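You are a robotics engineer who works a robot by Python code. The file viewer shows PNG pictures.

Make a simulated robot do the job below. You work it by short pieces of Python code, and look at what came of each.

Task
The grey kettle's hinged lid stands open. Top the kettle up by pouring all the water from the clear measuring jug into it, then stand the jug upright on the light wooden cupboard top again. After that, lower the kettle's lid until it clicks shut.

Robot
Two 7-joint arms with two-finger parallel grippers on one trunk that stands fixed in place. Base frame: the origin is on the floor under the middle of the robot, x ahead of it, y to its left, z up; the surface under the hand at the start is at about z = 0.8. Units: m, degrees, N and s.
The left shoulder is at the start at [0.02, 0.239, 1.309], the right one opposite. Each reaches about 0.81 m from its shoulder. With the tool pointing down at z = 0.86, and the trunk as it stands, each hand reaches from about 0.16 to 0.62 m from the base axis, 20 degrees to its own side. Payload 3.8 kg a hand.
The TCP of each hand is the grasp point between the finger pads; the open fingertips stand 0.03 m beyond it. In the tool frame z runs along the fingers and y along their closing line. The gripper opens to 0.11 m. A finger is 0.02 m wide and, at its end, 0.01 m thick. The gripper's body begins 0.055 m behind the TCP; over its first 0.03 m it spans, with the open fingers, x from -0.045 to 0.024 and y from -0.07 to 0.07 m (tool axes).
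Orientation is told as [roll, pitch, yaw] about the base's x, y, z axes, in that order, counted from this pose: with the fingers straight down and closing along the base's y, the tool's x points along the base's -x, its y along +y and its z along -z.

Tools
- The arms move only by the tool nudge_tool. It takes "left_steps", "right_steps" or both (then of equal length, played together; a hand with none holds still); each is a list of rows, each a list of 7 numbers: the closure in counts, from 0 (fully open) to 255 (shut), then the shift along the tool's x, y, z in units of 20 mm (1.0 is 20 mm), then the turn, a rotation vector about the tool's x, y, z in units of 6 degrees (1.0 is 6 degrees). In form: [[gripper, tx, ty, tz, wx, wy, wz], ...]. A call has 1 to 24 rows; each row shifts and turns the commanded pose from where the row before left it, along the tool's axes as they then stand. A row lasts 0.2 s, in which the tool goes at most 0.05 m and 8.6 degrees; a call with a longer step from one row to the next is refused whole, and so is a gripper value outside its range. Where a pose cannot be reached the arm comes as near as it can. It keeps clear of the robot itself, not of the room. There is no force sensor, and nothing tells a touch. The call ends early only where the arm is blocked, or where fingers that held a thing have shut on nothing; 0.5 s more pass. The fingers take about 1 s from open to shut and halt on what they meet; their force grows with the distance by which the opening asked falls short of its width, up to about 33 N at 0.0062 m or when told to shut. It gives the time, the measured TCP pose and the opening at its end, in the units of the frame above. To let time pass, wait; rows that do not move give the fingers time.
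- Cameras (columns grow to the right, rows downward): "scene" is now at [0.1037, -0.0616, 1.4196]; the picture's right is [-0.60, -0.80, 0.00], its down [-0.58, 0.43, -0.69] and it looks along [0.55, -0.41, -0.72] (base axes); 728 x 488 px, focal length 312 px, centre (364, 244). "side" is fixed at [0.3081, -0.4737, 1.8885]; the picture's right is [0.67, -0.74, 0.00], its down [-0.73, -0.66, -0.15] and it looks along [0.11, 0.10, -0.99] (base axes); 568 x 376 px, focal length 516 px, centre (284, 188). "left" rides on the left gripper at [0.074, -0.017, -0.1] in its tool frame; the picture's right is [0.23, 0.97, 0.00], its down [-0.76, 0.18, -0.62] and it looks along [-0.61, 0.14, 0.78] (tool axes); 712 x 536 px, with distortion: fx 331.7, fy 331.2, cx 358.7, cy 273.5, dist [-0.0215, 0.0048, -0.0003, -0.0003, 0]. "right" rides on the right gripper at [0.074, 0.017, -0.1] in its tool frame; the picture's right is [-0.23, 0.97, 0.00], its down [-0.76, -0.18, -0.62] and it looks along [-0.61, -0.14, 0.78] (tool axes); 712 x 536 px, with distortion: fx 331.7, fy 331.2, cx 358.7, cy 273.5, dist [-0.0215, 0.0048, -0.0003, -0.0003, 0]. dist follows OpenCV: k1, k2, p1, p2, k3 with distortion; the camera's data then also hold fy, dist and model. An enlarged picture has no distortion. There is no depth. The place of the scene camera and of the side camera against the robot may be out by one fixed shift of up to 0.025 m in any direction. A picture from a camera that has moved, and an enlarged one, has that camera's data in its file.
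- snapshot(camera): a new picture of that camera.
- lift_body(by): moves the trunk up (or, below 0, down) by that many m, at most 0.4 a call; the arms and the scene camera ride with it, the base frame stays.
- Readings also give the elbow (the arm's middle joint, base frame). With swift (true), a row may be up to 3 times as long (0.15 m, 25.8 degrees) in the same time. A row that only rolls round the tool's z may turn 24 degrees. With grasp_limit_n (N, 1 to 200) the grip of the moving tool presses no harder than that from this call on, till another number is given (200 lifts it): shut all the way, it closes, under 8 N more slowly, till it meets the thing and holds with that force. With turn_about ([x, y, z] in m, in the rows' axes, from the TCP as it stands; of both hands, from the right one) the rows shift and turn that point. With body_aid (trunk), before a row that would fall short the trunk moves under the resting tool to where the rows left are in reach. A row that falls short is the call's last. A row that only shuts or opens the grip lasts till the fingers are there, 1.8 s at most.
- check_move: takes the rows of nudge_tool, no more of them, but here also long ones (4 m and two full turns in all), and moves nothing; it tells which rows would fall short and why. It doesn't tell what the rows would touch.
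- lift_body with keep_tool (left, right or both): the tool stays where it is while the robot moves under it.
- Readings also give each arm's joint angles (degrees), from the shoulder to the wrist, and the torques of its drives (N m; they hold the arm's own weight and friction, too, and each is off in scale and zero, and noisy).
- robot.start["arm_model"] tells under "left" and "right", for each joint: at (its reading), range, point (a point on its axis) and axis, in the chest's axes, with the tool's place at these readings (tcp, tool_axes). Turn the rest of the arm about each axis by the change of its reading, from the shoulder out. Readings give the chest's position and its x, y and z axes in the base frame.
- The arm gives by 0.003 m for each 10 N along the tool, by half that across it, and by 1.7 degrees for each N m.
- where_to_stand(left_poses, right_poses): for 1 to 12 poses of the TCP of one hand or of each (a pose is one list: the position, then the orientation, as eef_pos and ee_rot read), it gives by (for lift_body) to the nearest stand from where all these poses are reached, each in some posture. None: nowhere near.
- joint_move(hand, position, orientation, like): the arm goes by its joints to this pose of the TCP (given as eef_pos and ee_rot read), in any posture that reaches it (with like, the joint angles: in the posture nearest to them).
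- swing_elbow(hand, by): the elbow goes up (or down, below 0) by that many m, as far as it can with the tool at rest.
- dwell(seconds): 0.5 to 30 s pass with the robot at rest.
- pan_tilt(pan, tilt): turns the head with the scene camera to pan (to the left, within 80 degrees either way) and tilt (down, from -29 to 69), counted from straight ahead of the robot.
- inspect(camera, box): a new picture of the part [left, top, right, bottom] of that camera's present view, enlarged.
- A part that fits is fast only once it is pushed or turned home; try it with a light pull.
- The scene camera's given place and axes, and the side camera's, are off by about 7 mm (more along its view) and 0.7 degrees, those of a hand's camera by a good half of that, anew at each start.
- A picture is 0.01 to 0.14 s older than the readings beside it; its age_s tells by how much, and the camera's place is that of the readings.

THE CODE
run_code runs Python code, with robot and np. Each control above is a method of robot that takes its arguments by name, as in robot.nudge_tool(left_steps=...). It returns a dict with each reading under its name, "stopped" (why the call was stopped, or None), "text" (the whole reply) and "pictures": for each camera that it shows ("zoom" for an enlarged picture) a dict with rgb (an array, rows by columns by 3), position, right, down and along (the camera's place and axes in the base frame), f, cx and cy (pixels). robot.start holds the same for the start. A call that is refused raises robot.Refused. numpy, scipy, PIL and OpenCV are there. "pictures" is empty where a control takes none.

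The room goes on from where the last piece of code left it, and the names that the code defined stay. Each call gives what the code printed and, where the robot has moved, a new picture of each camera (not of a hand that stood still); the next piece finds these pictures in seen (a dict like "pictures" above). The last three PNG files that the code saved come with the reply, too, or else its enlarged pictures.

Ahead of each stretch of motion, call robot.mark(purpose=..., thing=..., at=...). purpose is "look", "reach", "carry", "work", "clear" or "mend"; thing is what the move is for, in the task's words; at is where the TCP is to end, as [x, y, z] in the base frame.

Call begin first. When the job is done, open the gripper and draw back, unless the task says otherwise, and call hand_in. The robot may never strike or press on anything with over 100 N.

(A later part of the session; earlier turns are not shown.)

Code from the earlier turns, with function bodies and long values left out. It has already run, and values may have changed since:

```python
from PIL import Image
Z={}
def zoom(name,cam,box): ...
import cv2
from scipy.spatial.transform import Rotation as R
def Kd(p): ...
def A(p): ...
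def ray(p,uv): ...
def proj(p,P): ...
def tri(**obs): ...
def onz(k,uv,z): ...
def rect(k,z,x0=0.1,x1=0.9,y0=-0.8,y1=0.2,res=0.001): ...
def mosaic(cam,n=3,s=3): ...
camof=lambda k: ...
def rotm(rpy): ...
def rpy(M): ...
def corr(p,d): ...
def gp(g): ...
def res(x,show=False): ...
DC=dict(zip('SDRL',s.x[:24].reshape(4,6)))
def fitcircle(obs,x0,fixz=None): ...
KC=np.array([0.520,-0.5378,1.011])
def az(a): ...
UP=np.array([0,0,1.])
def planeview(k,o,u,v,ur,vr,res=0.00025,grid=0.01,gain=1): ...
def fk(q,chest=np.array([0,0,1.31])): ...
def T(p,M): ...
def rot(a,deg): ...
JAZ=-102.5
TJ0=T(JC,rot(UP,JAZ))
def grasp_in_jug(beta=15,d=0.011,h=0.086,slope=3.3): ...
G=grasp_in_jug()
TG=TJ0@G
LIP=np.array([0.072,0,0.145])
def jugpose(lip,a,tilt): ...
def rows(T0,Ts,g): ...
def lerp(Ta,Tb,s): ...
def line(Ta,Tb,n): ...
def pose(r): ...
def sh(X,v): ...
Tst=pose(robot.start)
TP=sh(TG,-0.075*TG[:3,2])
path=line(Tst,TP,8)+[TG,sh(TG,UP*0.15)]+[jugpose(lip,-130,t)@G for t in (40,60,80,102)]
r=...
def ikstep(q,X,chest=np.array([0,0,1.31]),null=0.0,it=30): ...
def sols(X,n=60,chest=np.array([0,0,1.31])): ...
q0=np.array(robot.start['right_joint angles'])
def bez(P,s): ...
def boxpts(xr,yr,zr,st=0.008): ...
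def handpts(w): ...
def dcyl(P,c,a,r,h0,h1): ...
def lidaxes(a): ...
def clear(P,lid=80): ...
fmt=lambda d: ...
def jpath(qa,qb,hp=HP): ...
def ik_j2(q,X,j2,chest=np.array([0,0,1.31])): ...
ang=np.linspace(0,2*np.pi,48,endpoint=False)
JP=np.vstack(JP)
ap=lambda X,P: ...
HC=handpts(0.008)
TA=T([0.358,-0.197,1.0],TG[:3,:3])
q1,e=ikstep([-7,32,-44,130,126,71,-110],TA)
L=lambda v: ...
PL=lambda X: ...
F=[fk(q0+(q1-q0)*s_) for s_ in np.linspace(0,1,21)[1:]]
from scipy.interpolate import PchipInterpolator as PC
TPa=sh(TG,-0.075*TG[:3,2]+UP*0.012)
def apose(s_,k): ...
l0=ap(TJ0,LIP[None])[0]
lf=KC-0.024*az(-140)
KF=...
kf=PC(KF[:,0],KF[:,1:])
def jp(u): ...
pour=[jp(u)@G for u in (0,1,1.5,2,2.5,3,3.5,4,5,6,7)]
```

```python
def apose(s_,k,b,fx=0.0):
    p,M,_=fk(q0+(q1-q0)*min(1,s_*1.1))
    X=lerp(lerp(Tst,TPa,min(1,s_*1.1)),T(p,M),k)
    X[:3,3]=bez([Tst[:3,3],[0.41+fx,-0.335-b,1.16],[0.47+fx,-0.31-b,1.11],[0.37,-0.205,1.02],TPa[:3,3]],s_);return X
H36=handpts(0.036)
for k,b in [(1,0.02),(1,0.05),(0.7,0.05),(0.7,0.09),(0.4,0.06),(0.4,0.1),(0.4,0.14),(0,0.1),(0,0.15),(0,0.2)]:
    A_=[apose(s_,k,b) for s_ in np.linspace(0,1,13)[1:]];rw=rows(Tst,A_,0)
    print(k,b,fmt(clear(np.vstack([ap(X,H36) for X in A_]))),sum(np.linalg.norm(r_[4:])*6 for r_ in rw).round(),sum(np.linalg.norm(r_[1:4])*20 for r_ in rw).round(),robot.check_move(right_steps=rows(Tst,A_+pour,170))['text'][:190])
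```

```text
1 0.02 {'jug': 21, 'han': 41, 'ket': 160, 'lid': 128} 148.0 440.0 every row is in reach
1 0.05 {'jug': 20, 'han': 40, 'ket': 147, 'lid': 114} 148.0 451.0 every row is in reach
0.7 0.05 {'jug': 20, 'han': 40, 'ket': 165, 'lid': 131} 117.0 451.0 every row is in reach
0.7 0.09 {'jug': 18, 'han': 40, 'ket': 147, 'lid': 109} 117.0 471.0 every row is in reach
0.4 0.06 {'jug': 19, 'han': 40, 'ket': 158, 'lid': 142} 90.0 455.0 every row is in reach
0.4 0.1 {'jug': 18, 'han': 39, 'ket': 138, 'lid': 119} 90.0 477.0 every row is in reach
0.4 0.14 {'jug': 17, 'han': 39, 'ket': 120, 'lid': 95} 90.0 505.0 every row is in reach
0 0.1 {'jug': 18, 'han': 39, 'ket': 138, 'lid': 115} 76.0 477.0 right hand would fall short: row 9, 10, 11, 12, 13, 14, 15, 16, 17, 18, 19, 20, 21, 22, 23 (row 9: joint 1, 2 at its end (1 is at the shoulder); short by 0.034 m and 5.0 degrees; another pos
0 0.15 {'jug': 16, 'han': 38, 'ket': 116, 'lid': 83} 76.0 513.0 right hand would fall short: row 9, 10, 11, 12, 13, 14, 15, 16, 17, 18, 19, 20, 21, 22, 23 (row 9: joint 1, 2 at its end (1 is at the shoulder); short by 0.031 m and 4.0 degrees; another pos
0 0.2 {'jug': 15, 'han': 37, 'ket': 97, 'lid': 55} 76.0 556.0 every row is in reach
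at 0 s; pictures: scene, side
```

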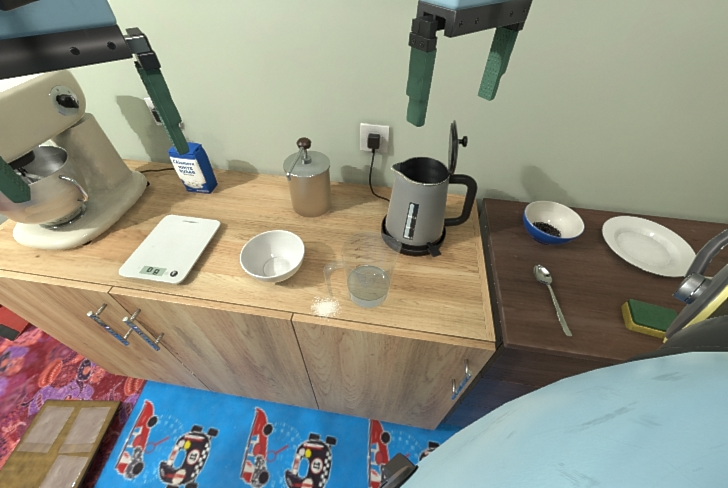

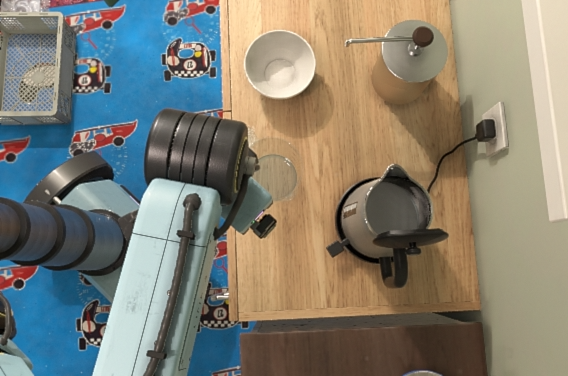

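```python
def apose(s_,k=0.5,b=0.085):
    p,M,_=fk(q0+(q1-q0)*min(1,s_*1.1))
    X=lerp(lerp(Tst,TPa,min(1,s_*1.1)),T(p,M),k)
    X[:3,3]=bez([Tst[:3,3],[0.41,-0.335-b,1.16],[0.47,-0.31-b,1.12],[0.355,-0.19,1.02],TPa[:3,3]],s_);return X
def ease(n,a=3,b=4):
    v=np.minimum(1,np.minimum((np.arange(n)+1)/a,(n-np.arange(n))/b));return np.cumsum(v)/v.sum()
A_=[apose(s_) for s_ in ease(24)]
rw=rows(Tst,A_,np.minimum(172,np.arange(1,25)*15))
print(fmt(clear(np.vstack([ap(X,H36) for X in A_]))),max(np.linalg.norm(r_[4:])*6 for r_ in rw),max(np.linalg.norm(r_[1:4])*20 for r_ in rw))
c1=robot.check_move(right_steps=rw)['text'];c2=robot.check_move(right_steps=rows(Tst,A_[1::2]+pour,170))['text'];print(c1,c2)
if c1.startswith('every') and c2.startswith('every'):
    robot.mark(purpose='reach',thing='handle of the clear measuring jug',at=L(TG[:3,3]))
    r=robot.nudge_tool(right_steps=rw);print(r['text']);print(PL(TPa))
```

```text
{'jug': 20, 'han': 41, 'ket': 151, 'lid': 127} 6.059576417709378 27.431833501504155
every row is in reach every row is in reach
time: 5.2
left_eef_pos: [0.4211, -0.0078, 1.3015]
left_ee_rot: [0.0, 0.0, 0.0]
left_width: 0.11
left_joint angles: [100.9, 8.1, -71.4, 82.6, 98.8, -111.1, 78.0]
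left_joint torques: [16.29, 1.71, 5.93, -0.96, 0.11, 0.04, -0.24]
left_elbow: [0.3366, 0.2556, 1.3799]
right_eef_pos: [0.377, -0.2036, 0.9184]
right_ee_rot: [-12.4, -74.4, -0.5]
right_width: 0.036
right_joint angles: [8.4, 39.0, -66.4, 112.9, -53.7, -77.5, 93.7]
right_joint torques: [6.45, 2.26, 2.12, 6.74, -0.89, -0.09, -0.05]
right_elbow: [0.0719, -0.4222, 1.0455]
right joints allow a turn about the tool's z of: [130.0, -310.0]
trunk travel left (down, up): [-0.406, 0.164]
chest position: [0.0008, -0.0005, 1.3102]
chest axes: [[1.0, 0.0, 0.0], [0.0, 1.0, 0.0], [0.0, 0.0, 1.0]]
head pan, tilt: [-36.7, 46.3]
[0.3762, -0.2035, 0.9197, -12.5592, -74.6494, -0.3753]
at 5 s; pictures: scene, right, side
```

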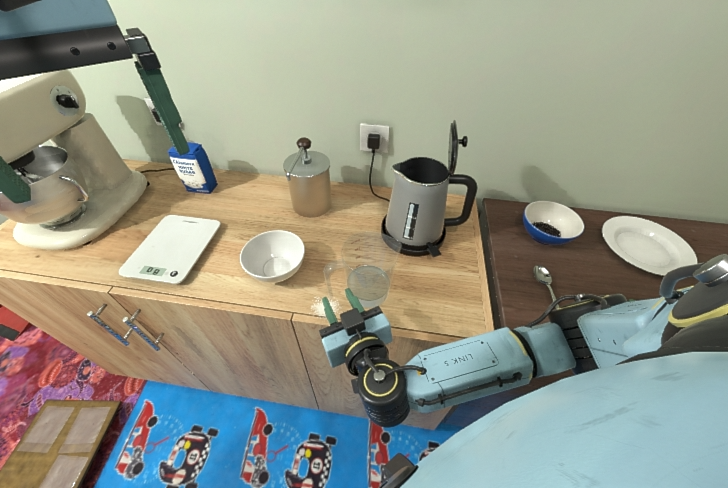

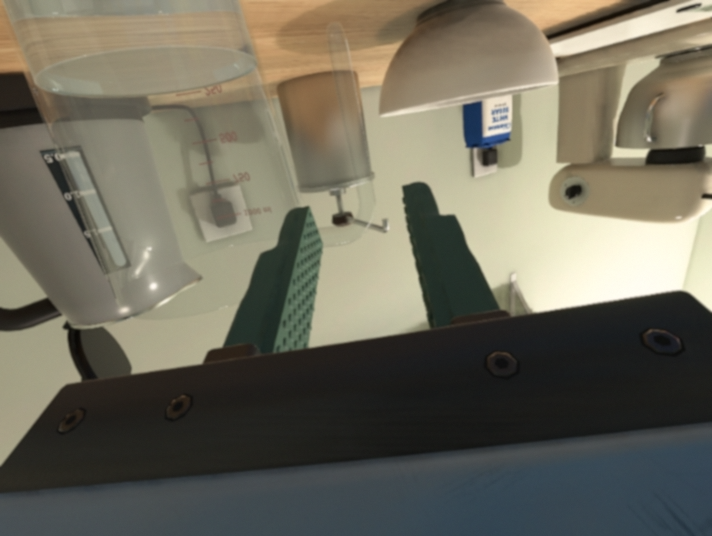

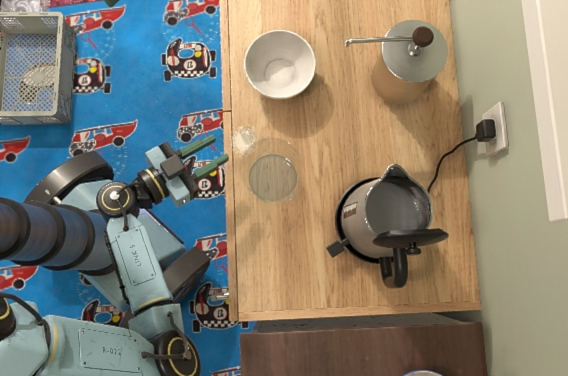

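```python
def zoomc(name,cam,box):
    p=robot.inspect(camera=cam,box=box)['pictures']['zoom'];Z[name]=corr(p,DC[camof(cam)]);return Z[name]
def enh(im,g=2):
    b=cv2.GaussianBlur(im,(0,0),20).astype(float);return np.clip(b+(im-b)*g,0,255).astype(np.uint8)
def over(name,sets,g=1.5):
    im=enh(Z[name]['rgb'],g).copy()
    for P,c in sets:
        for uv in proj(Z[name],P): cv2.circle(im,(int(uv[0]),int(uv[1])),1,c,-1)
    return im
HAN=np.array([[-0.096-(h-0.086)*0.058+dx,0,h] for h in np.arange(0.03,0.125,0.01) for dx in (-0.004,0.004)])
RIM=JP[-48:];BOT=JP[:48]
KR=KC+0.059*np.c_[np.cos(ang),np.sin(ang),0*ang]
def tips(w): return np.array([[x,y,0.03] for x in (-.0095,.0095) for y in (-w/2-.001,w/2+.001)])
def show(fn,TJ,views,g=1.5):
    X=pose(r);ims=[]
    for i,(cam,box) in enumerate(views):
        n={'scene':'s','side':'d','right':'r','left':'l'}[cam]+'_'+fn+str(i);zoomc(n,cam,box)
        im=over(n,[(ap(TJ,np.vstack([HAN,RIM,BOT])),(255,0,0)),(ap(X,tips(r['right_width'])),(255,255,0)),(KR,(0,255,0))],g)
        Image.fromarray(im).save(n+'.png')
show('a',TJ0,[('right',[220,0,450,270]),('scene',[305,225,410,335]),('side',[190,110,310,215])])
```

```text
at 5 s; pictures: r_a0.png, s_a1.png, d_a2.png
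```

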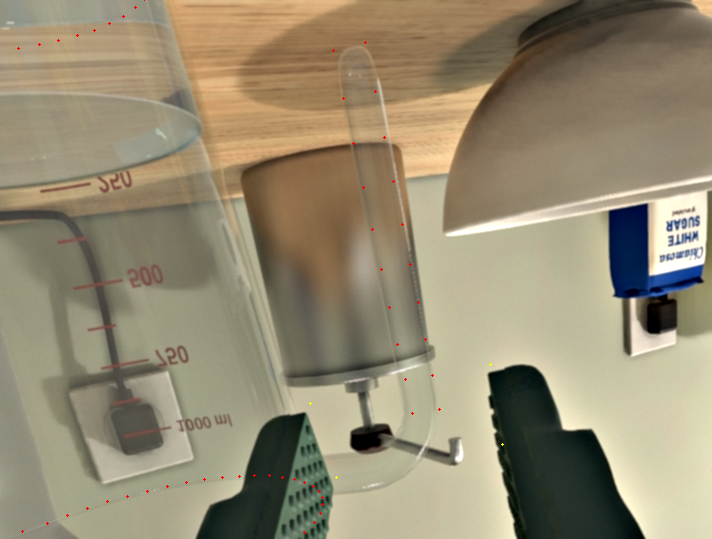

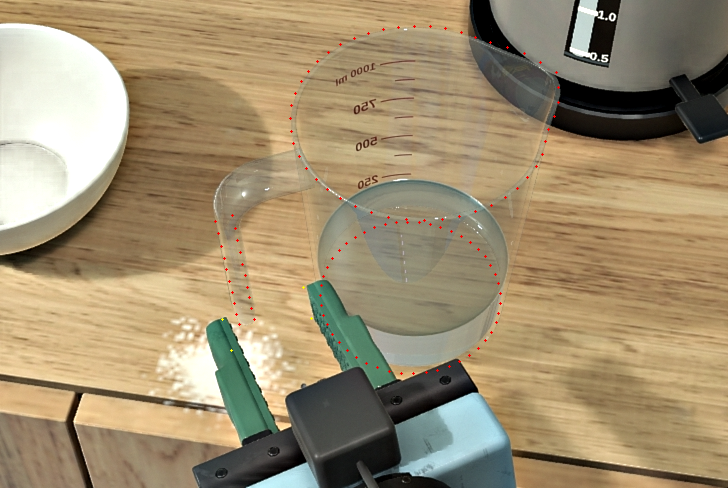

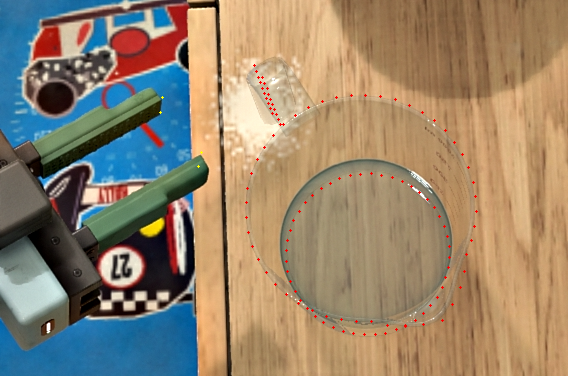

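```python
G=grasp_in_jug(slope=2.8,d=0.010);G[0,3]-=0.0005;TG=TJ0@G
print(fmt(clear(ap(TG,H36))))
def brief(r): print({k:r[k] for k in ['stopped','time','right_eef_pos','right_ee_rot','right_width','right_joint angles','right_joint torques','right_elbow','chest position']})
Xs=[]
for s_ in ease(8,2,3):
    X=lerp(TPa,TG,s_);X[:3,3]=bez([TPa[:3,3],TG[:3,3]-0.04*TG[:3,2],TG[:3,3]],s_);Xs.append(X)
r=robot.nudge_tool(right_steps=rows(lerp(TPa,pose(r),0.5),Xs+[TG]*4,[172]*8+[195,215,235,255]));brief(r);print(PL(TG))
show('b',TJ0,[('right',[150,0,560,400]),('scene',[305,225,410,335]),('side',[190,110,310,215])])
```

```text
{'jug': 4, 'han': 4, 'ket': 214, 'lid': 297}
{'stopped': None, 'time': 8.9, 'right_eef_pos': [0.4469, -0.2196, 0.8876], 'right_ee_rot': [-10.0, -74.9, -3.2], 'right_width': 0.0097, 'right_joint angles': [15.0, 35.3, -64.2, 98.0, -50.5, -67.7, 98.9], 'right_joint torques': [8.41, 2.01, 2.45, 6.15, -0.92, 0.0, -0.1], 'right_elbow': [0.1062, -0.4072, 1.0432], 'chest position': [0.0008, -0.0006, 1.3099]}
[0.4477, -0.2201, 0.8881, -10.7008, -74.7468, -2.1679]
at 9 s; pictures: scene, right, side, r_b0.png, s_b1.png, d_b2.png
```

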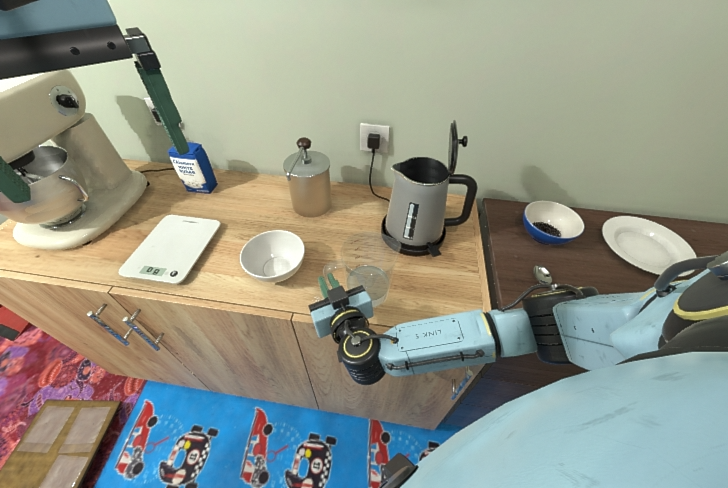

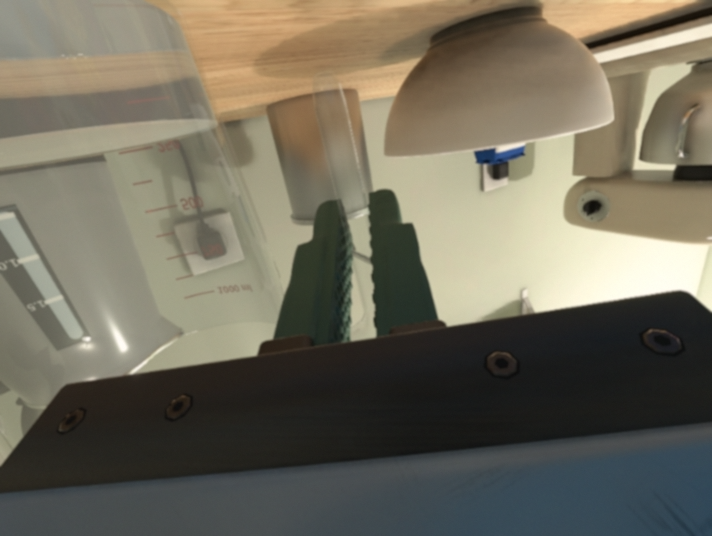

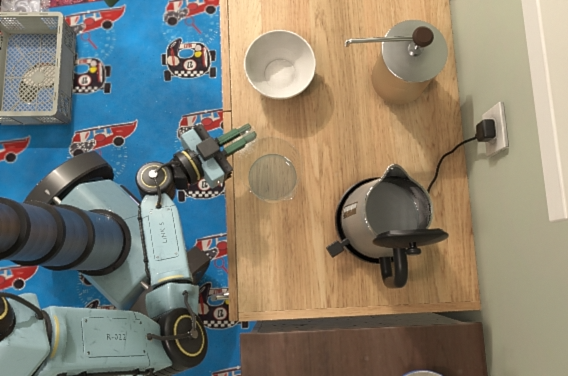

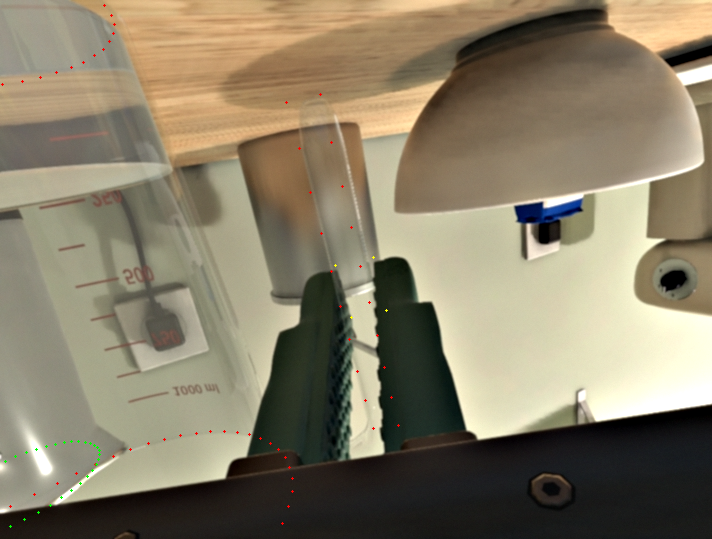

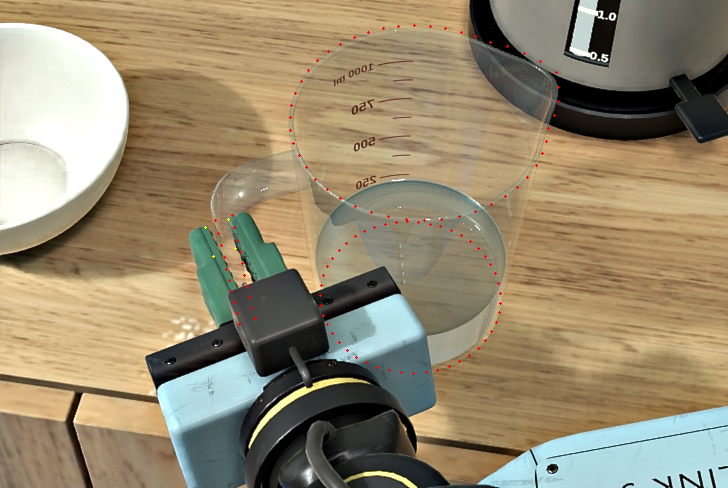

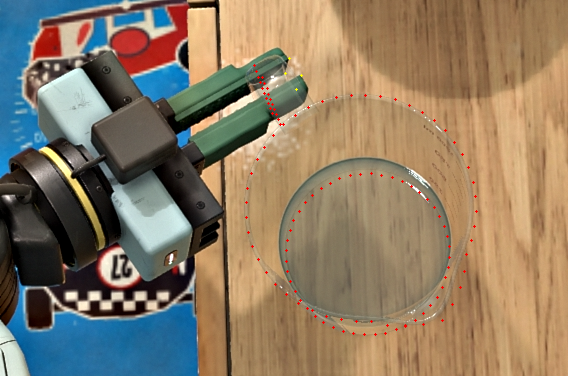

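```python
zoomc('r_ref','right',[60,50,400,330]);Xg=pose(r);r_g=r
robot.mark(purpose='carry',thing='clear measuring jug, to the open kettle',at=L((jp(4)@G)[:3,3]))
Xs=[jp(1.3*s_)@G for s_ in ease(7,3,3)]
r=robot.nudge_tool(right_steps=rows(TG,Xs,255));brief(r);Tc=Xs[-1];print(PL(Tc))
zoomc('r_now','right',[60,50,400,330])
TJ=pose(r)@np.linalg.inv(G)
show('c',TJ,[('scene',[300,195,415,315]),('side',[190,100,320,215])])
Image.fromarray(np.hstack([enh(Z['r_ref']['rgb']),enh(Z['r_now']['rgb'])])).save('cmp.png')
```

```text
{'stopped': None, 'time': 10.7, 'right_eef_pos': [0.4603, -0.2225, 0.9565], 'right_ee_rot': [-4.8, -75.3, -10.2], 'right_width': 0.0097, 'right_joint angles': [17.7, 38.0, -60.8, 109.2, -42.6, -73.2, 90.1], 'right_joint torques': [10.42, 2.8, 3.82, 7.09, -1.84, -0.15, -0.28], 'right_elbow': [0.1161, -0.4207, 1.0566], 'chest position': [0.001, -0.0006, 1.3103]}
[0.4597, -0.222, 0.9561, -4.7903, -74.9498, -10.2293]
at 11 s; pictures: scene, right, side, s_c0.png, d_c1.png, cmp.png
```

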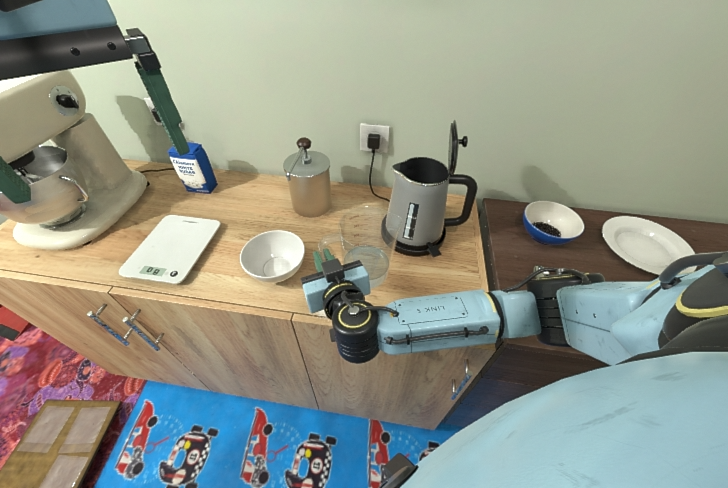

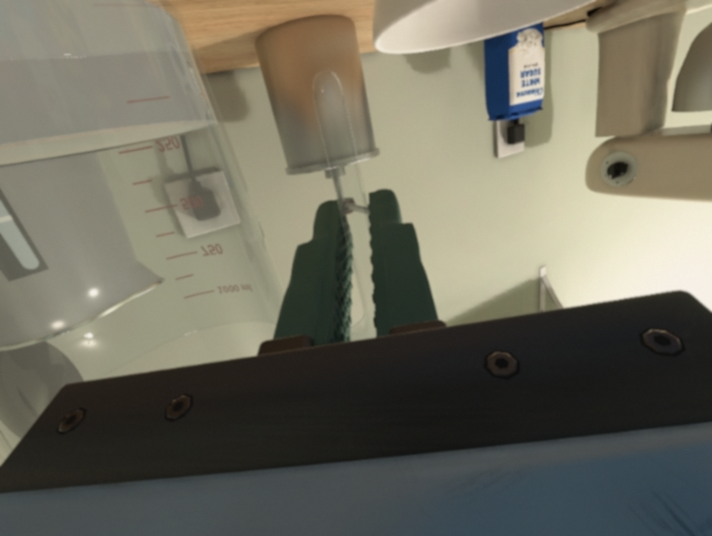

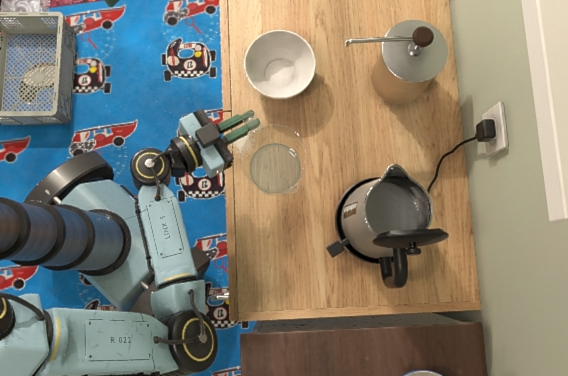

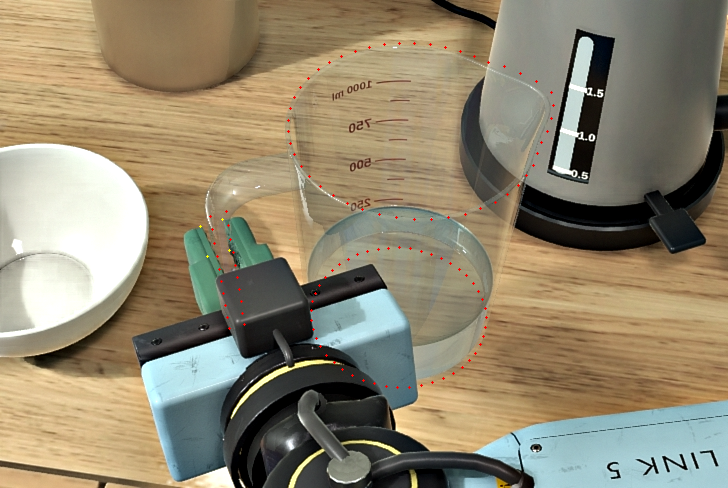

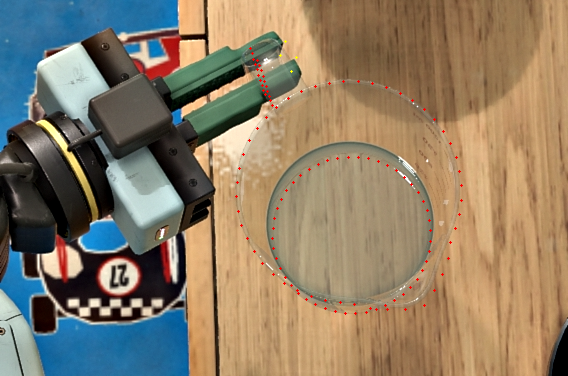

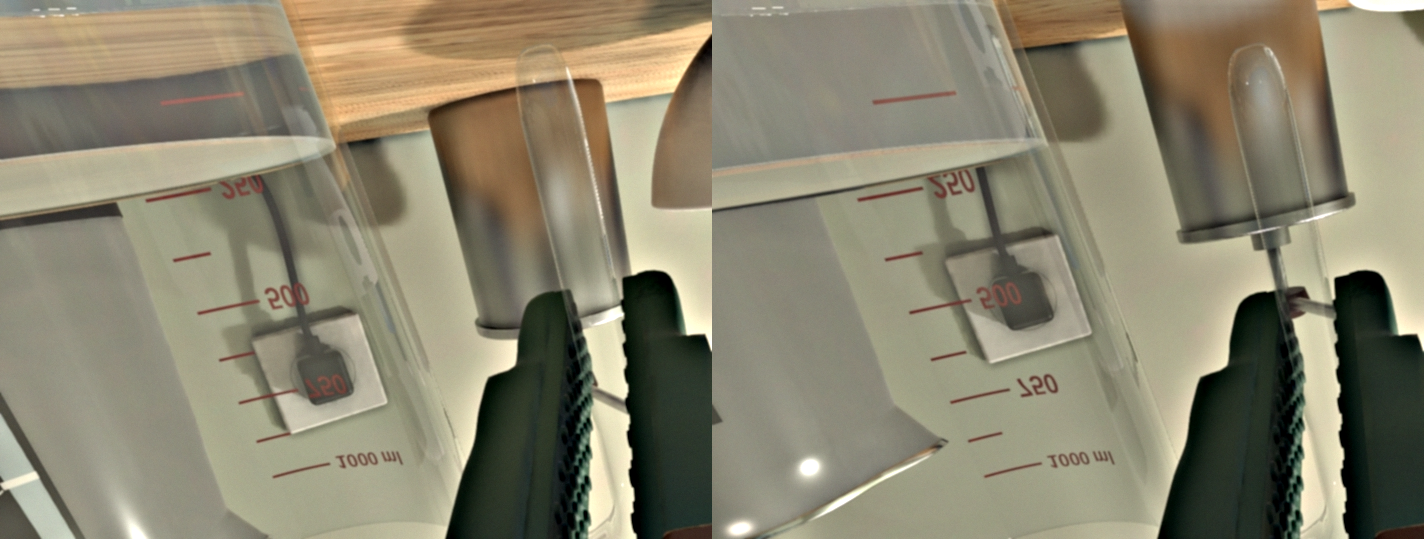

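```python
g_=np.mgrid[-0.06:0.06:0.0015,-0.06:0.06:0.0015,0.004:0.147:0.0015].reshape(3,-1).T
g_=g_[np.hypot(g_[:,0],g_[:,1])<0.047+0.011*g_[:,2]/0.147];dv=0.0015**3*1e6
print('vol',(g_[:,2]<0.0375).sum()*dv,(g_[:,2]<0.123).sum()*dv)
for t in range(50,92,4):
    up=np.array([-np.sin(np.radians(t)),0,np.cos(np.radians(t))])
    print(t,round((g_@up<LIP@up).sum()*dv),round((g_@up<np.array([.058,0,.147])@up).sum()*dv))
PAZ=-129;lf=KC-0.019*az(PAZ)
KF=np.array([[0,*l0,JAZ,0],[1,l0[0],l0[1],l0[2]+0.04,JAZ,0],[2,0.452,-0.408,1.06,-114,12],[3,0.503,-0.475,1.072,-125,38],[4,lf[0],lf[1]+0.002,1.047,-129,60],[5,lf[0],lf[1],1.035,-129,72],[6,lf[0],lf[1],1.031,-129,88],[7,lf[0],lf[1],1.031,-129,103]])
kf=PC(KF[:,0],KF[:,1:])
for u in np.arange(2,7.1,0.5): print(u,kf(u)[4].round(),fmt(clear(ap(jp(u),JP))),fmt(clear(ap(jp(u)@G,HC))))
print(robot.check_move(right_steps=rows(Tc,[jp(u)@G for u in np.linspace(1.5,7,23)],255))['text'])
```

```text
vol 255.268125 1011.555
50 451 613
54 355 527
58 265 435
62 186 345
66 119 261
70 64 187
74 24 121
78 2 65
82 0 22
86 0 0
90 0 0
2.0 12.0 {'jug': -23, 'han': 38, 'ket': 90, 'lid': 114} {'jug': 55, 'han': 37, 'ket': 211, 'lid': 243}
2.5 24.0 {'jug': 4, 'han': 81, 'ket': 64, 'lid': 89} {'jug': 77, 'han': 69, 'ket': 182, 'lid': 212}
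3.0 38.0 {'jug': 61, 'han': 139, 'ket': 42, 'lid': 73} {'jug': 124, 'han': 130, 'ket': 165, 'lid': 177}
3.5 50.0 {'jug': 103, 'han': 182, 'ket': 26, 'lid': 68} {'jug': 150, 'han': 168, 'ket': 146, 'lid': 147}
4.0 60.0 {'jug': 127, 'han': 206, 'ket': 19, 'lid': 66} {'jug': 157, 'han': 187, 'ket': 132, 'lid': 117}
4.5 66.0 {'jug': 132, 'han': 211, 'ket': 19, 'lid': 66} {'jug': 162, 'han': 194, 'ket': 130, 'lid': 106}
5.0 72.0 {'jug': 138, 'han': 216, 'ket': 21, 'lid': 66} {'jug': 167, 'han': 202, 'ket': 130, 'lid': 97}
5.5 80.0 {'jug': 146, 'han': 225, 'ket': 20, 'lid': 61} {'jug': 178, 'han': 215, 'ket': 131, 'lid': 87}
6.0 88.0 {'jug': 156, 'han': 236, 'ket': 19, 'lid': 51} {'jug': 188, 'han': 229, 'ket': 134, 'lid': 74}
6.5 96.0 {'jug': 164, 'han': 248, 'ket': 18, 'lid': 40} {'jug': 196, 'han': 243, 'ket': 135, 'lid': 61}
7.0 103.0 {'jug': 169, 'han': 260, 'ket': 18, 'lid': 26} {'jug': 200, 'han': 255, 'ket': 134, 'lid': 47}
every row is in reach
at 11 s; pictures: scene, side
```

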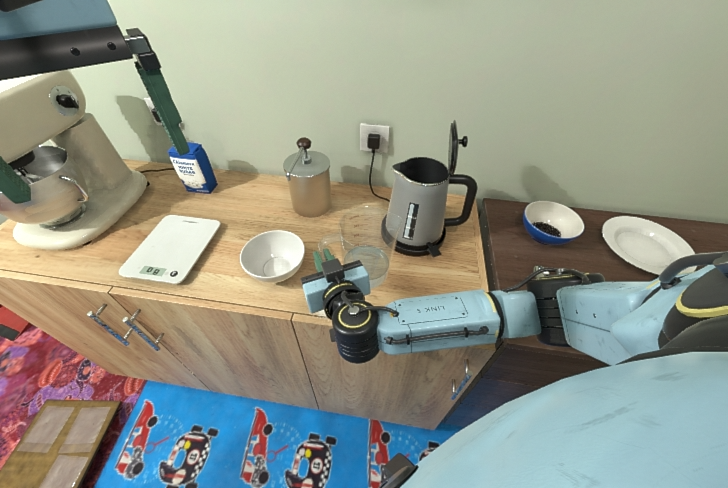

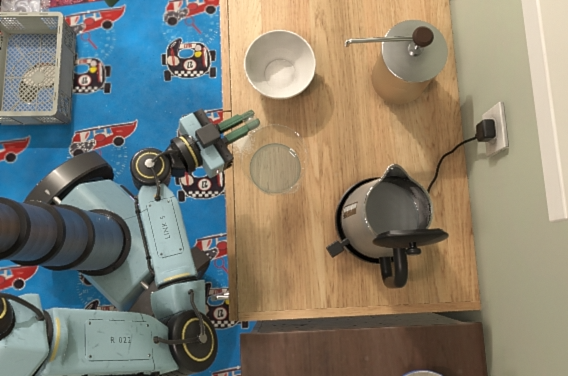

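```python
KF=np.array([[0,*l0,JAZ,0],[1,l0[0],l0[1],l0[2]+0.04,JAZ,0],[2,0.452,-0.408,1.06,-114,11],[3,0.503,-0.478,1.08,-125,33],[4,lf[0],lf[1],1.056,-129,50],[5,lf[0],lf[1],1.041,-129,62],[6,lf[0],lf[1],1.029,-129,80],[7,lf[0],lf[1],1.029,-129,102]])
kf=PC(KF[:,0],KF[:,1:])
def resample(f,u0,u1,ss,w=0.2):
    us=np.linspace(u0,u1,200);Xs=[f(u) for u in us]
    d=[0]+[np.hypot(np.linalg.norm(a[:3,3]-b[:3,3]),w*R.from_matrix(a[:3,:3].T@b[:3,:3]).magnitude()) for a,b in zip(Xs[:-1],Xs[1:])]
    d=np.cumsum(d);return [f(u) for u in np.interp(ss,d/d[-1],us)]
Js=resample(jp,1.3,4,ease(19,4,6));Xs=[J@G for J in Js]
print(fmt(clear(np.vstack([ap(jp(u),JP) for u in np.linspace(2,7,40)]))))
rw=rows(Tc,Xs,255);print(max(np.linalg.norm(r_[4:])*6 for r_ in rw),max(np.linalg.norm(r_[1:4])*20 for r_ in rw))
robot.mark(purpose='carry',thing='clear measuring jug, to the open kettle',at=L(Xs[-1][:3,3]))
r=robot.nudge_tool(right_steps=rw);brief(r);Tc=Xs[-1];print(PL(Tc))
TJ=pose(r)@np.linalg.inv(G)
show('d',TJ,[('scene',[320,85,480,205]),('side',[330,100,470,260]),('right',[0,50,400,400])])
```

```text
{'jug': -24, 'han': 40, 'ket': 13, 'lid': 27}
3.943186882270817 23.999179068375533
{'stopped': None, 'time': 15.0, 'right_eef_pos': [0.6179, -0.3992, 1.1488], 'right_ee_rot': [76.3, -41.2, -109.0], 'right_width': 0.0097, 'right_joint angles': [33.6, 37.5, -27.5, 96.7, -18.2, -62.2, 109.6], 'right_joint torques': [17.15, 3.91, 4.25, 6.69, -1.53, 1.2, -0.15], 'right_elbow': [0.1872, -0.4259, 1.1025], 'chest position': [-0.0001, -0.0004, 1.3087]}
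[0.6199, -0.3991, 1.1489, 76.5222, -41.0175, -108.9384]
at 15 s; pictures: scene, right, side, s_d0.png, d_d1.png, r_d2.png
```

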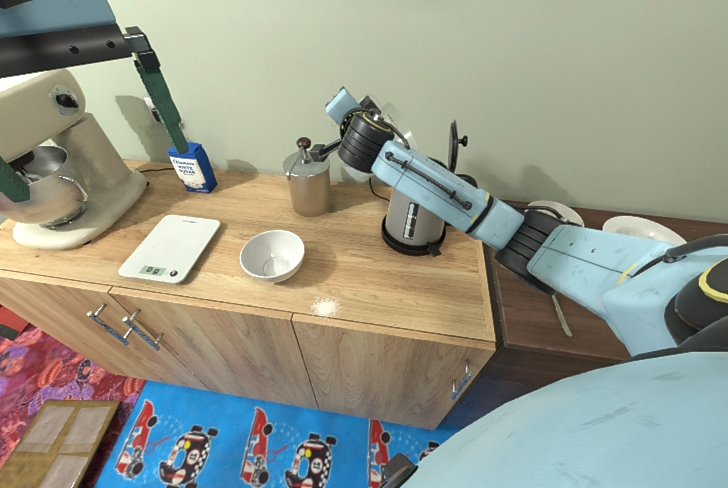

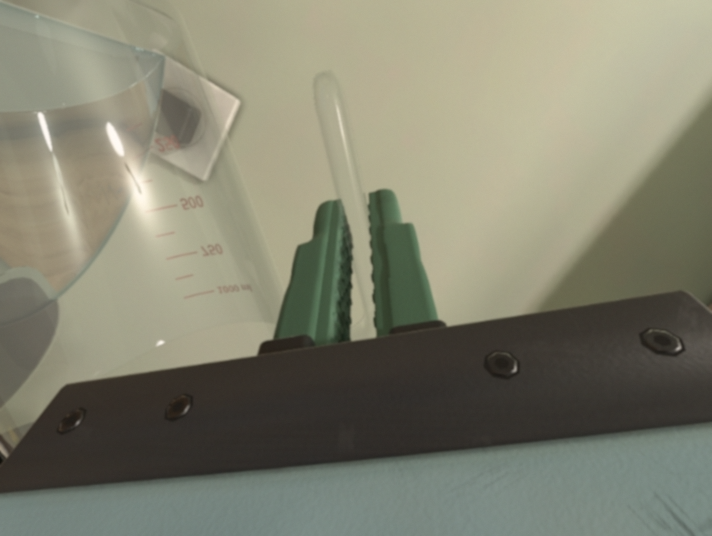

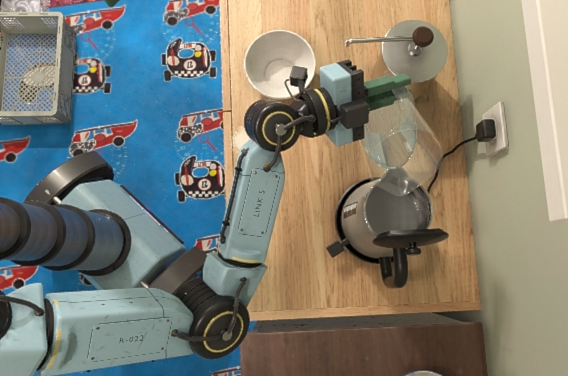

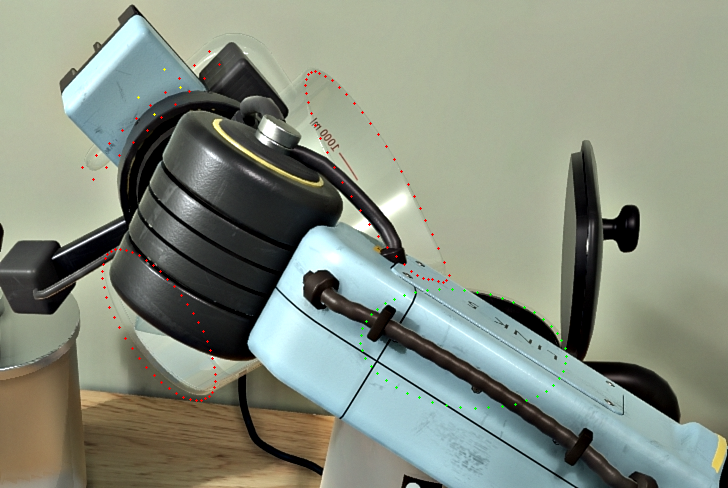

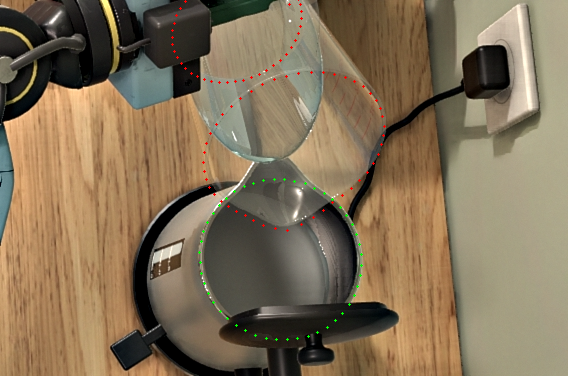

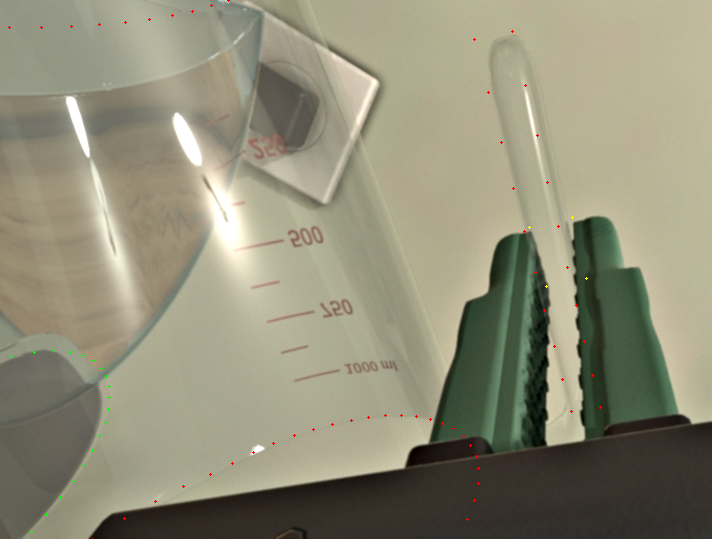

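```python
us=np.linspace(4,7,300);ut=lambda t:float(np.interp(t,kf(us)[:,4],us))
ts=np.r_[51,53,55,56.5,57.5+0.8*np.arange(20)]
Xs=[jp(ut(t))@G for t in ts]
robot.mark(purpose='work',thing='pour the water from the measuring jug into the kettle',at=L((jp(7)@G)[:3,3]))
r=robot.nudge_tool(right_steps=rows(lerp(Tc,pose(r),0.5),Xs,255));brief(r);Tc=Xs[-1];print(PL(Tc))
TJ=pose(r)@np.linalg.inv(G);print(ap(TJ,LIP[None]))
show('e',TJ,[('scene',[320,85,480,205]),('side',[330,120,470,260])],1)
```

```text
{'stopped': None, 'time': 20.3, 'right_eef_pos': [0.5897, -0.4353, 1.1768], 'right_ee_rot': [84.9, -19.5, -113.0], 'right_width': 0.0096, 'right_joint angles': [23.9, 39.9, -14.5, 103.6, -16.8, -53.5, 125.9], 'right_joint torques': [14.93, 5.07, 4.08, 6.79, -1.2, 1.15, -0.05], 'right_elbow': [0.1481, -0.4395, 1.0918], 'chest position': [0.0006, -0.001, 1.3095]}
[0.5899, -0.4361, 1.1758, 84.5894, -19.3872, -113.0751]
[[ 0.5326 -0.5229  1.0327]]
at 21 s; pictures: scene, right, side, s_e0.png, d_e1.png
```

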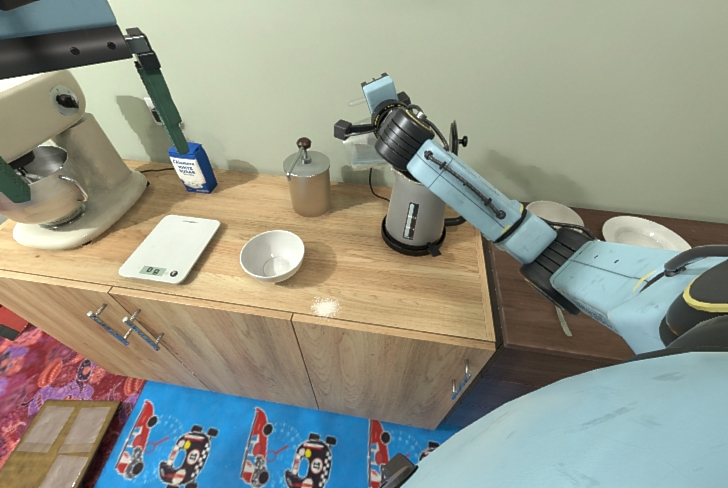

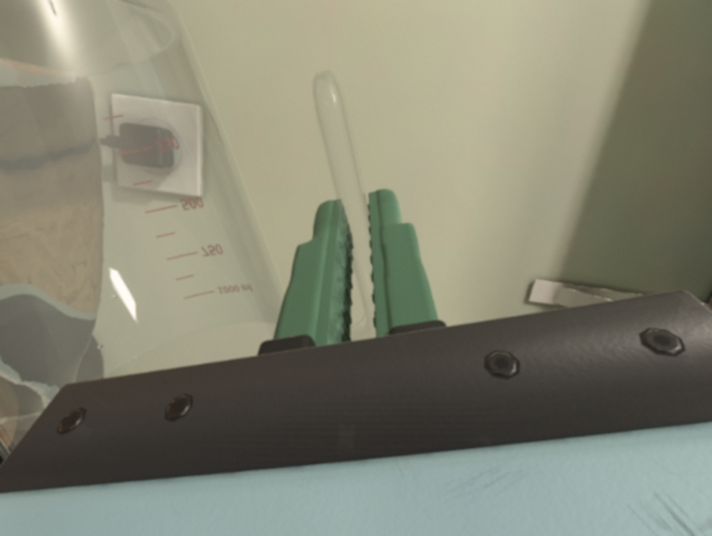

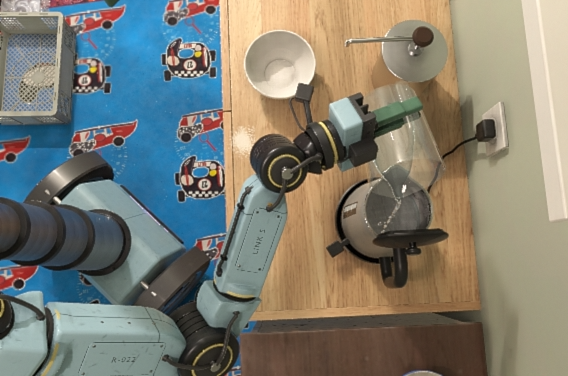

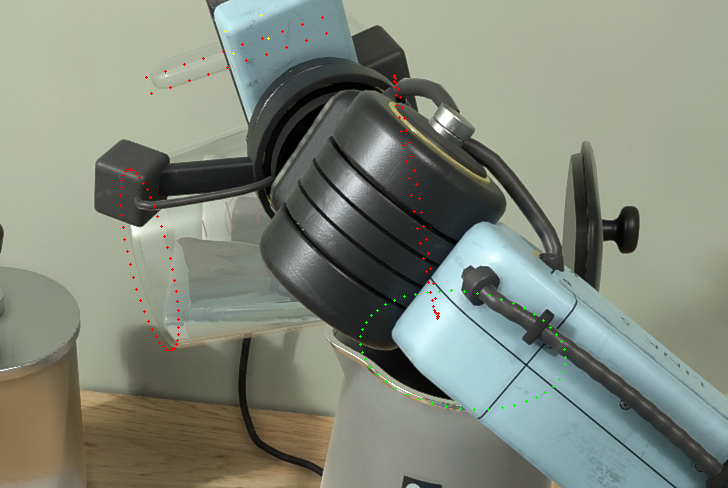

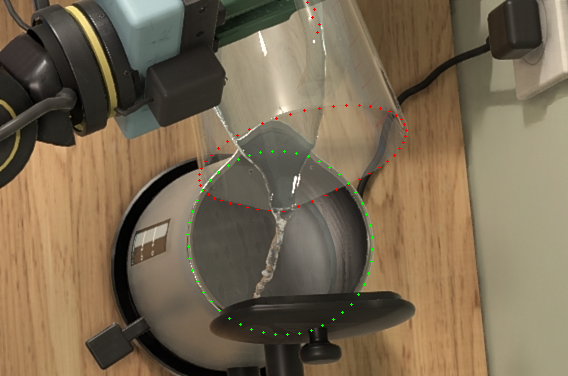

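```python
ts=np.r_[72.7+0.85*np.arange(1,17),87.6,89.2,91.2,93.6,96.2,98.7,100.7,102]
Xs=[jp(ut(t))@G for t in ts]
r=robot.nudge_tool(right_steps=rows(lerp(Tc,pose(r),0.5),Xs,255));brief(r);Tc=Xs[-1];print(PL(Tc))
TJ=pose(r)@np.linalg.inv(G);print(ap(TJ,LIP[None]))
show('f',TJ,[('scene',[340,65,500,205]),('side',[330,120,470,260]),('right',[0,0,400,480])],1)
```

```text
{'stopped': None, 'time': 28.8, 'right_eef_pos': [0.5366, -0.5021, 1.2048], 'right_ee_rot': [92.3, 9.0, -113.8], 'right_width': 0.0095, 'right_joint angles': [10.3, 38.8, 6.6, 109.6, -12.0, -41.1, 144.6], 'right_joint torques': [11.15, 6.1, 3.53, 7.04, -0.68, 1.19, 0.01], 'right_elbow': [0.0923, -0.4416, 1.0691], 'chest position': [0.0001, -0.001, 1.31]}
[0.5371, -0.5013, 1.2057, 92.4004, 8.8839, -113.8135]
[[ 0.5313 -0.5234  1.0281]]
at 30 s; pictures: scene, right, side, s_f0.png, d_f1.png, r_f2.png
```

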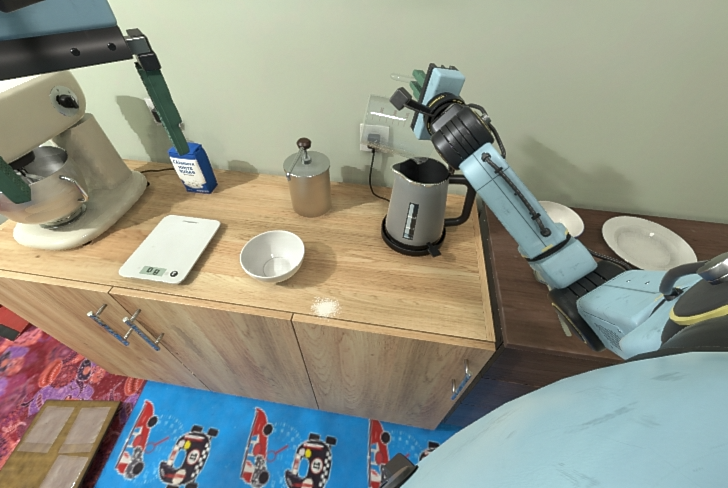

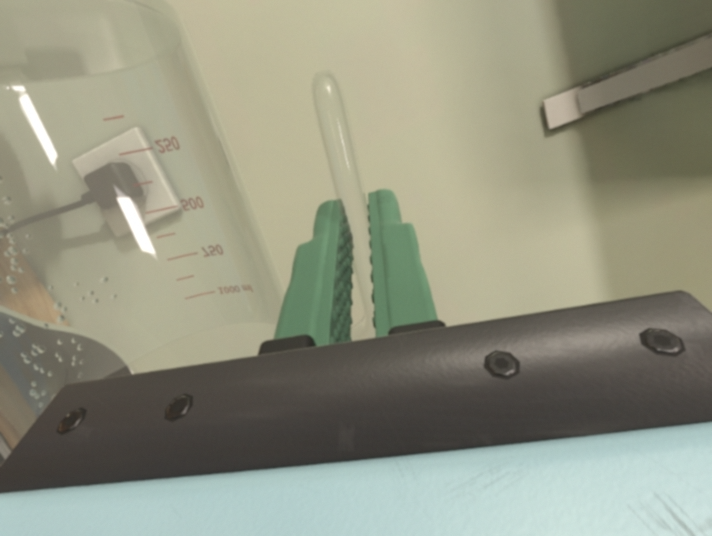

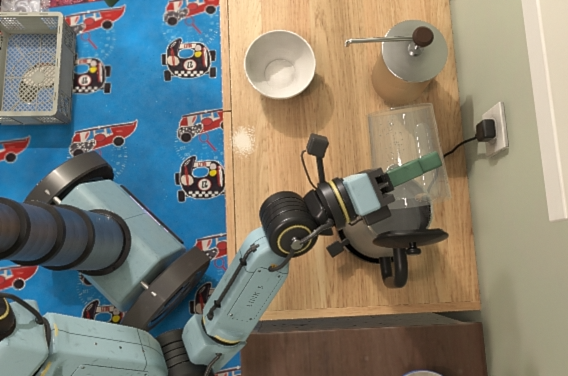

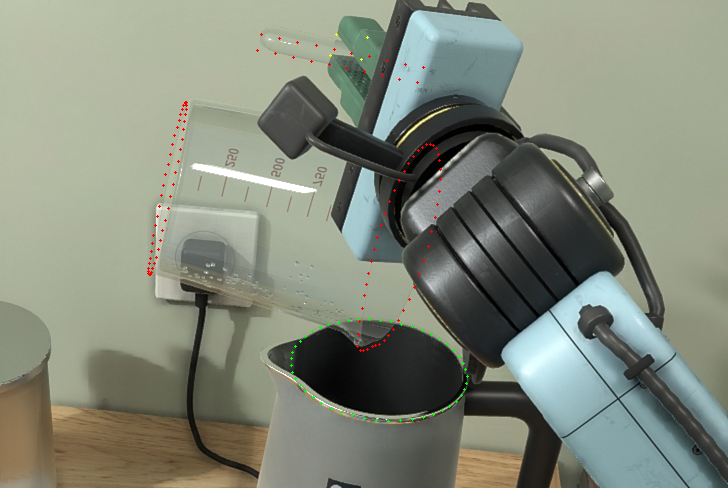

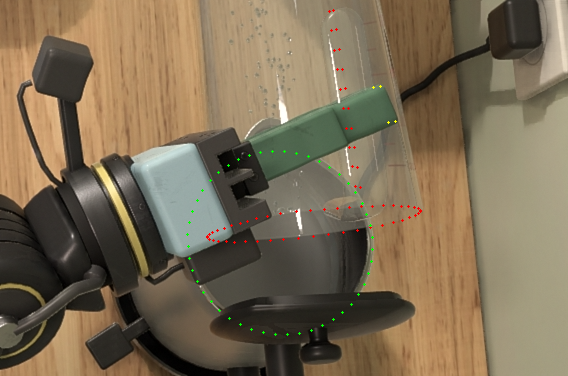

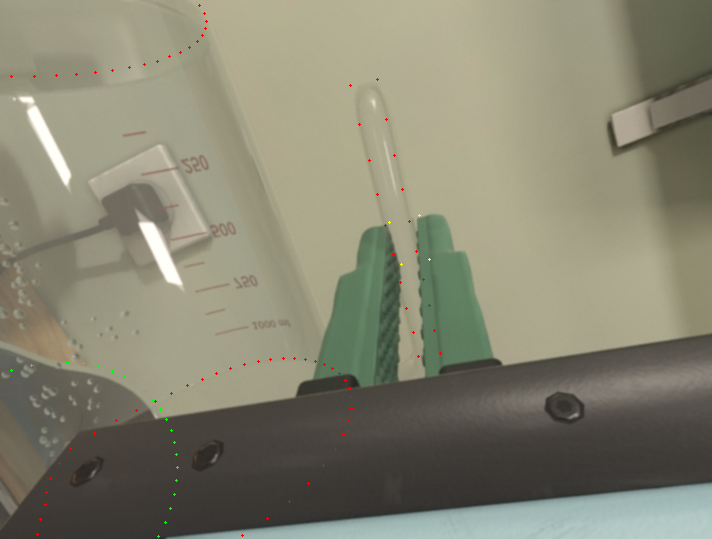

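```python
zoomc('s_lip','scene',[385,140,450,190]);Image.fromarray(Z['s_lip']['rgb']).save('lip.png')
Js=resample(jp,7,0.35,ease(24,3,4));Xs=[J@G for J in Js]
rw=rows(lerp(Tc,pose(r),0.5),Xs,255);print(max(np.linalg.norm(r_[4:])*6 for r_ in rw),max(np.linalg.norm(r_[1:4])*20 for r_ in rw),Xs[-1][2,3]-TG[2,3])
c=robot.check_move(right_steps=rw)['text'];print(c)
if c.startswith('every'):
    robot.mark(purpose='carry',thing='empty measuring jug, back onto the light wooden cupboard top',at=L(TG[:3,3]))
    r=robot.nudge_tool(right_steps=rw);brief(r);Tc=Xs[-1];print(PL(Tc))
    zoomc('r_now','right',[60,50,400,330])
    TJ=pose(r)@np.linalg.inv(G)
    show('g',TJ,[('scene',[300,205,415,325])])
    Image.fromarray(np.hstack([enh(Z['r_ref']['rgb']),enh(Z['r_now']['rgb'])])).save('cmp.png')
```

```text
7.430300419464326 30.73547933159999 0.010396279356060467
every row is in reach
{'stopped': None, 'time': 35.4, 'right_eef_pos': [0.4466, -0.2197, 0.8998], 'right_ee_rot': [-10.2, -74.6, -2.8], 'right_width': 0.0095, 'right_joint angles': [15.6, 36.3, -64.3, 100.5, -48.9, -68.7, 97.2], 'right_joint torques': [9.2, 2.37, 3.13, 6.46, -1.15, -0.27, -0.24], 'right_elbow': [0.1069, -0.4111, 1.0481], 'chest position': [0.0007, 0.0013, 1.3098]}
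[0.4477, -0.2201, 0.8985, -10.7008, -74.7468, -2.1679]
at 36 s; pictures: scene, right, side, lip.png, s_g0.png, cmp.png
```

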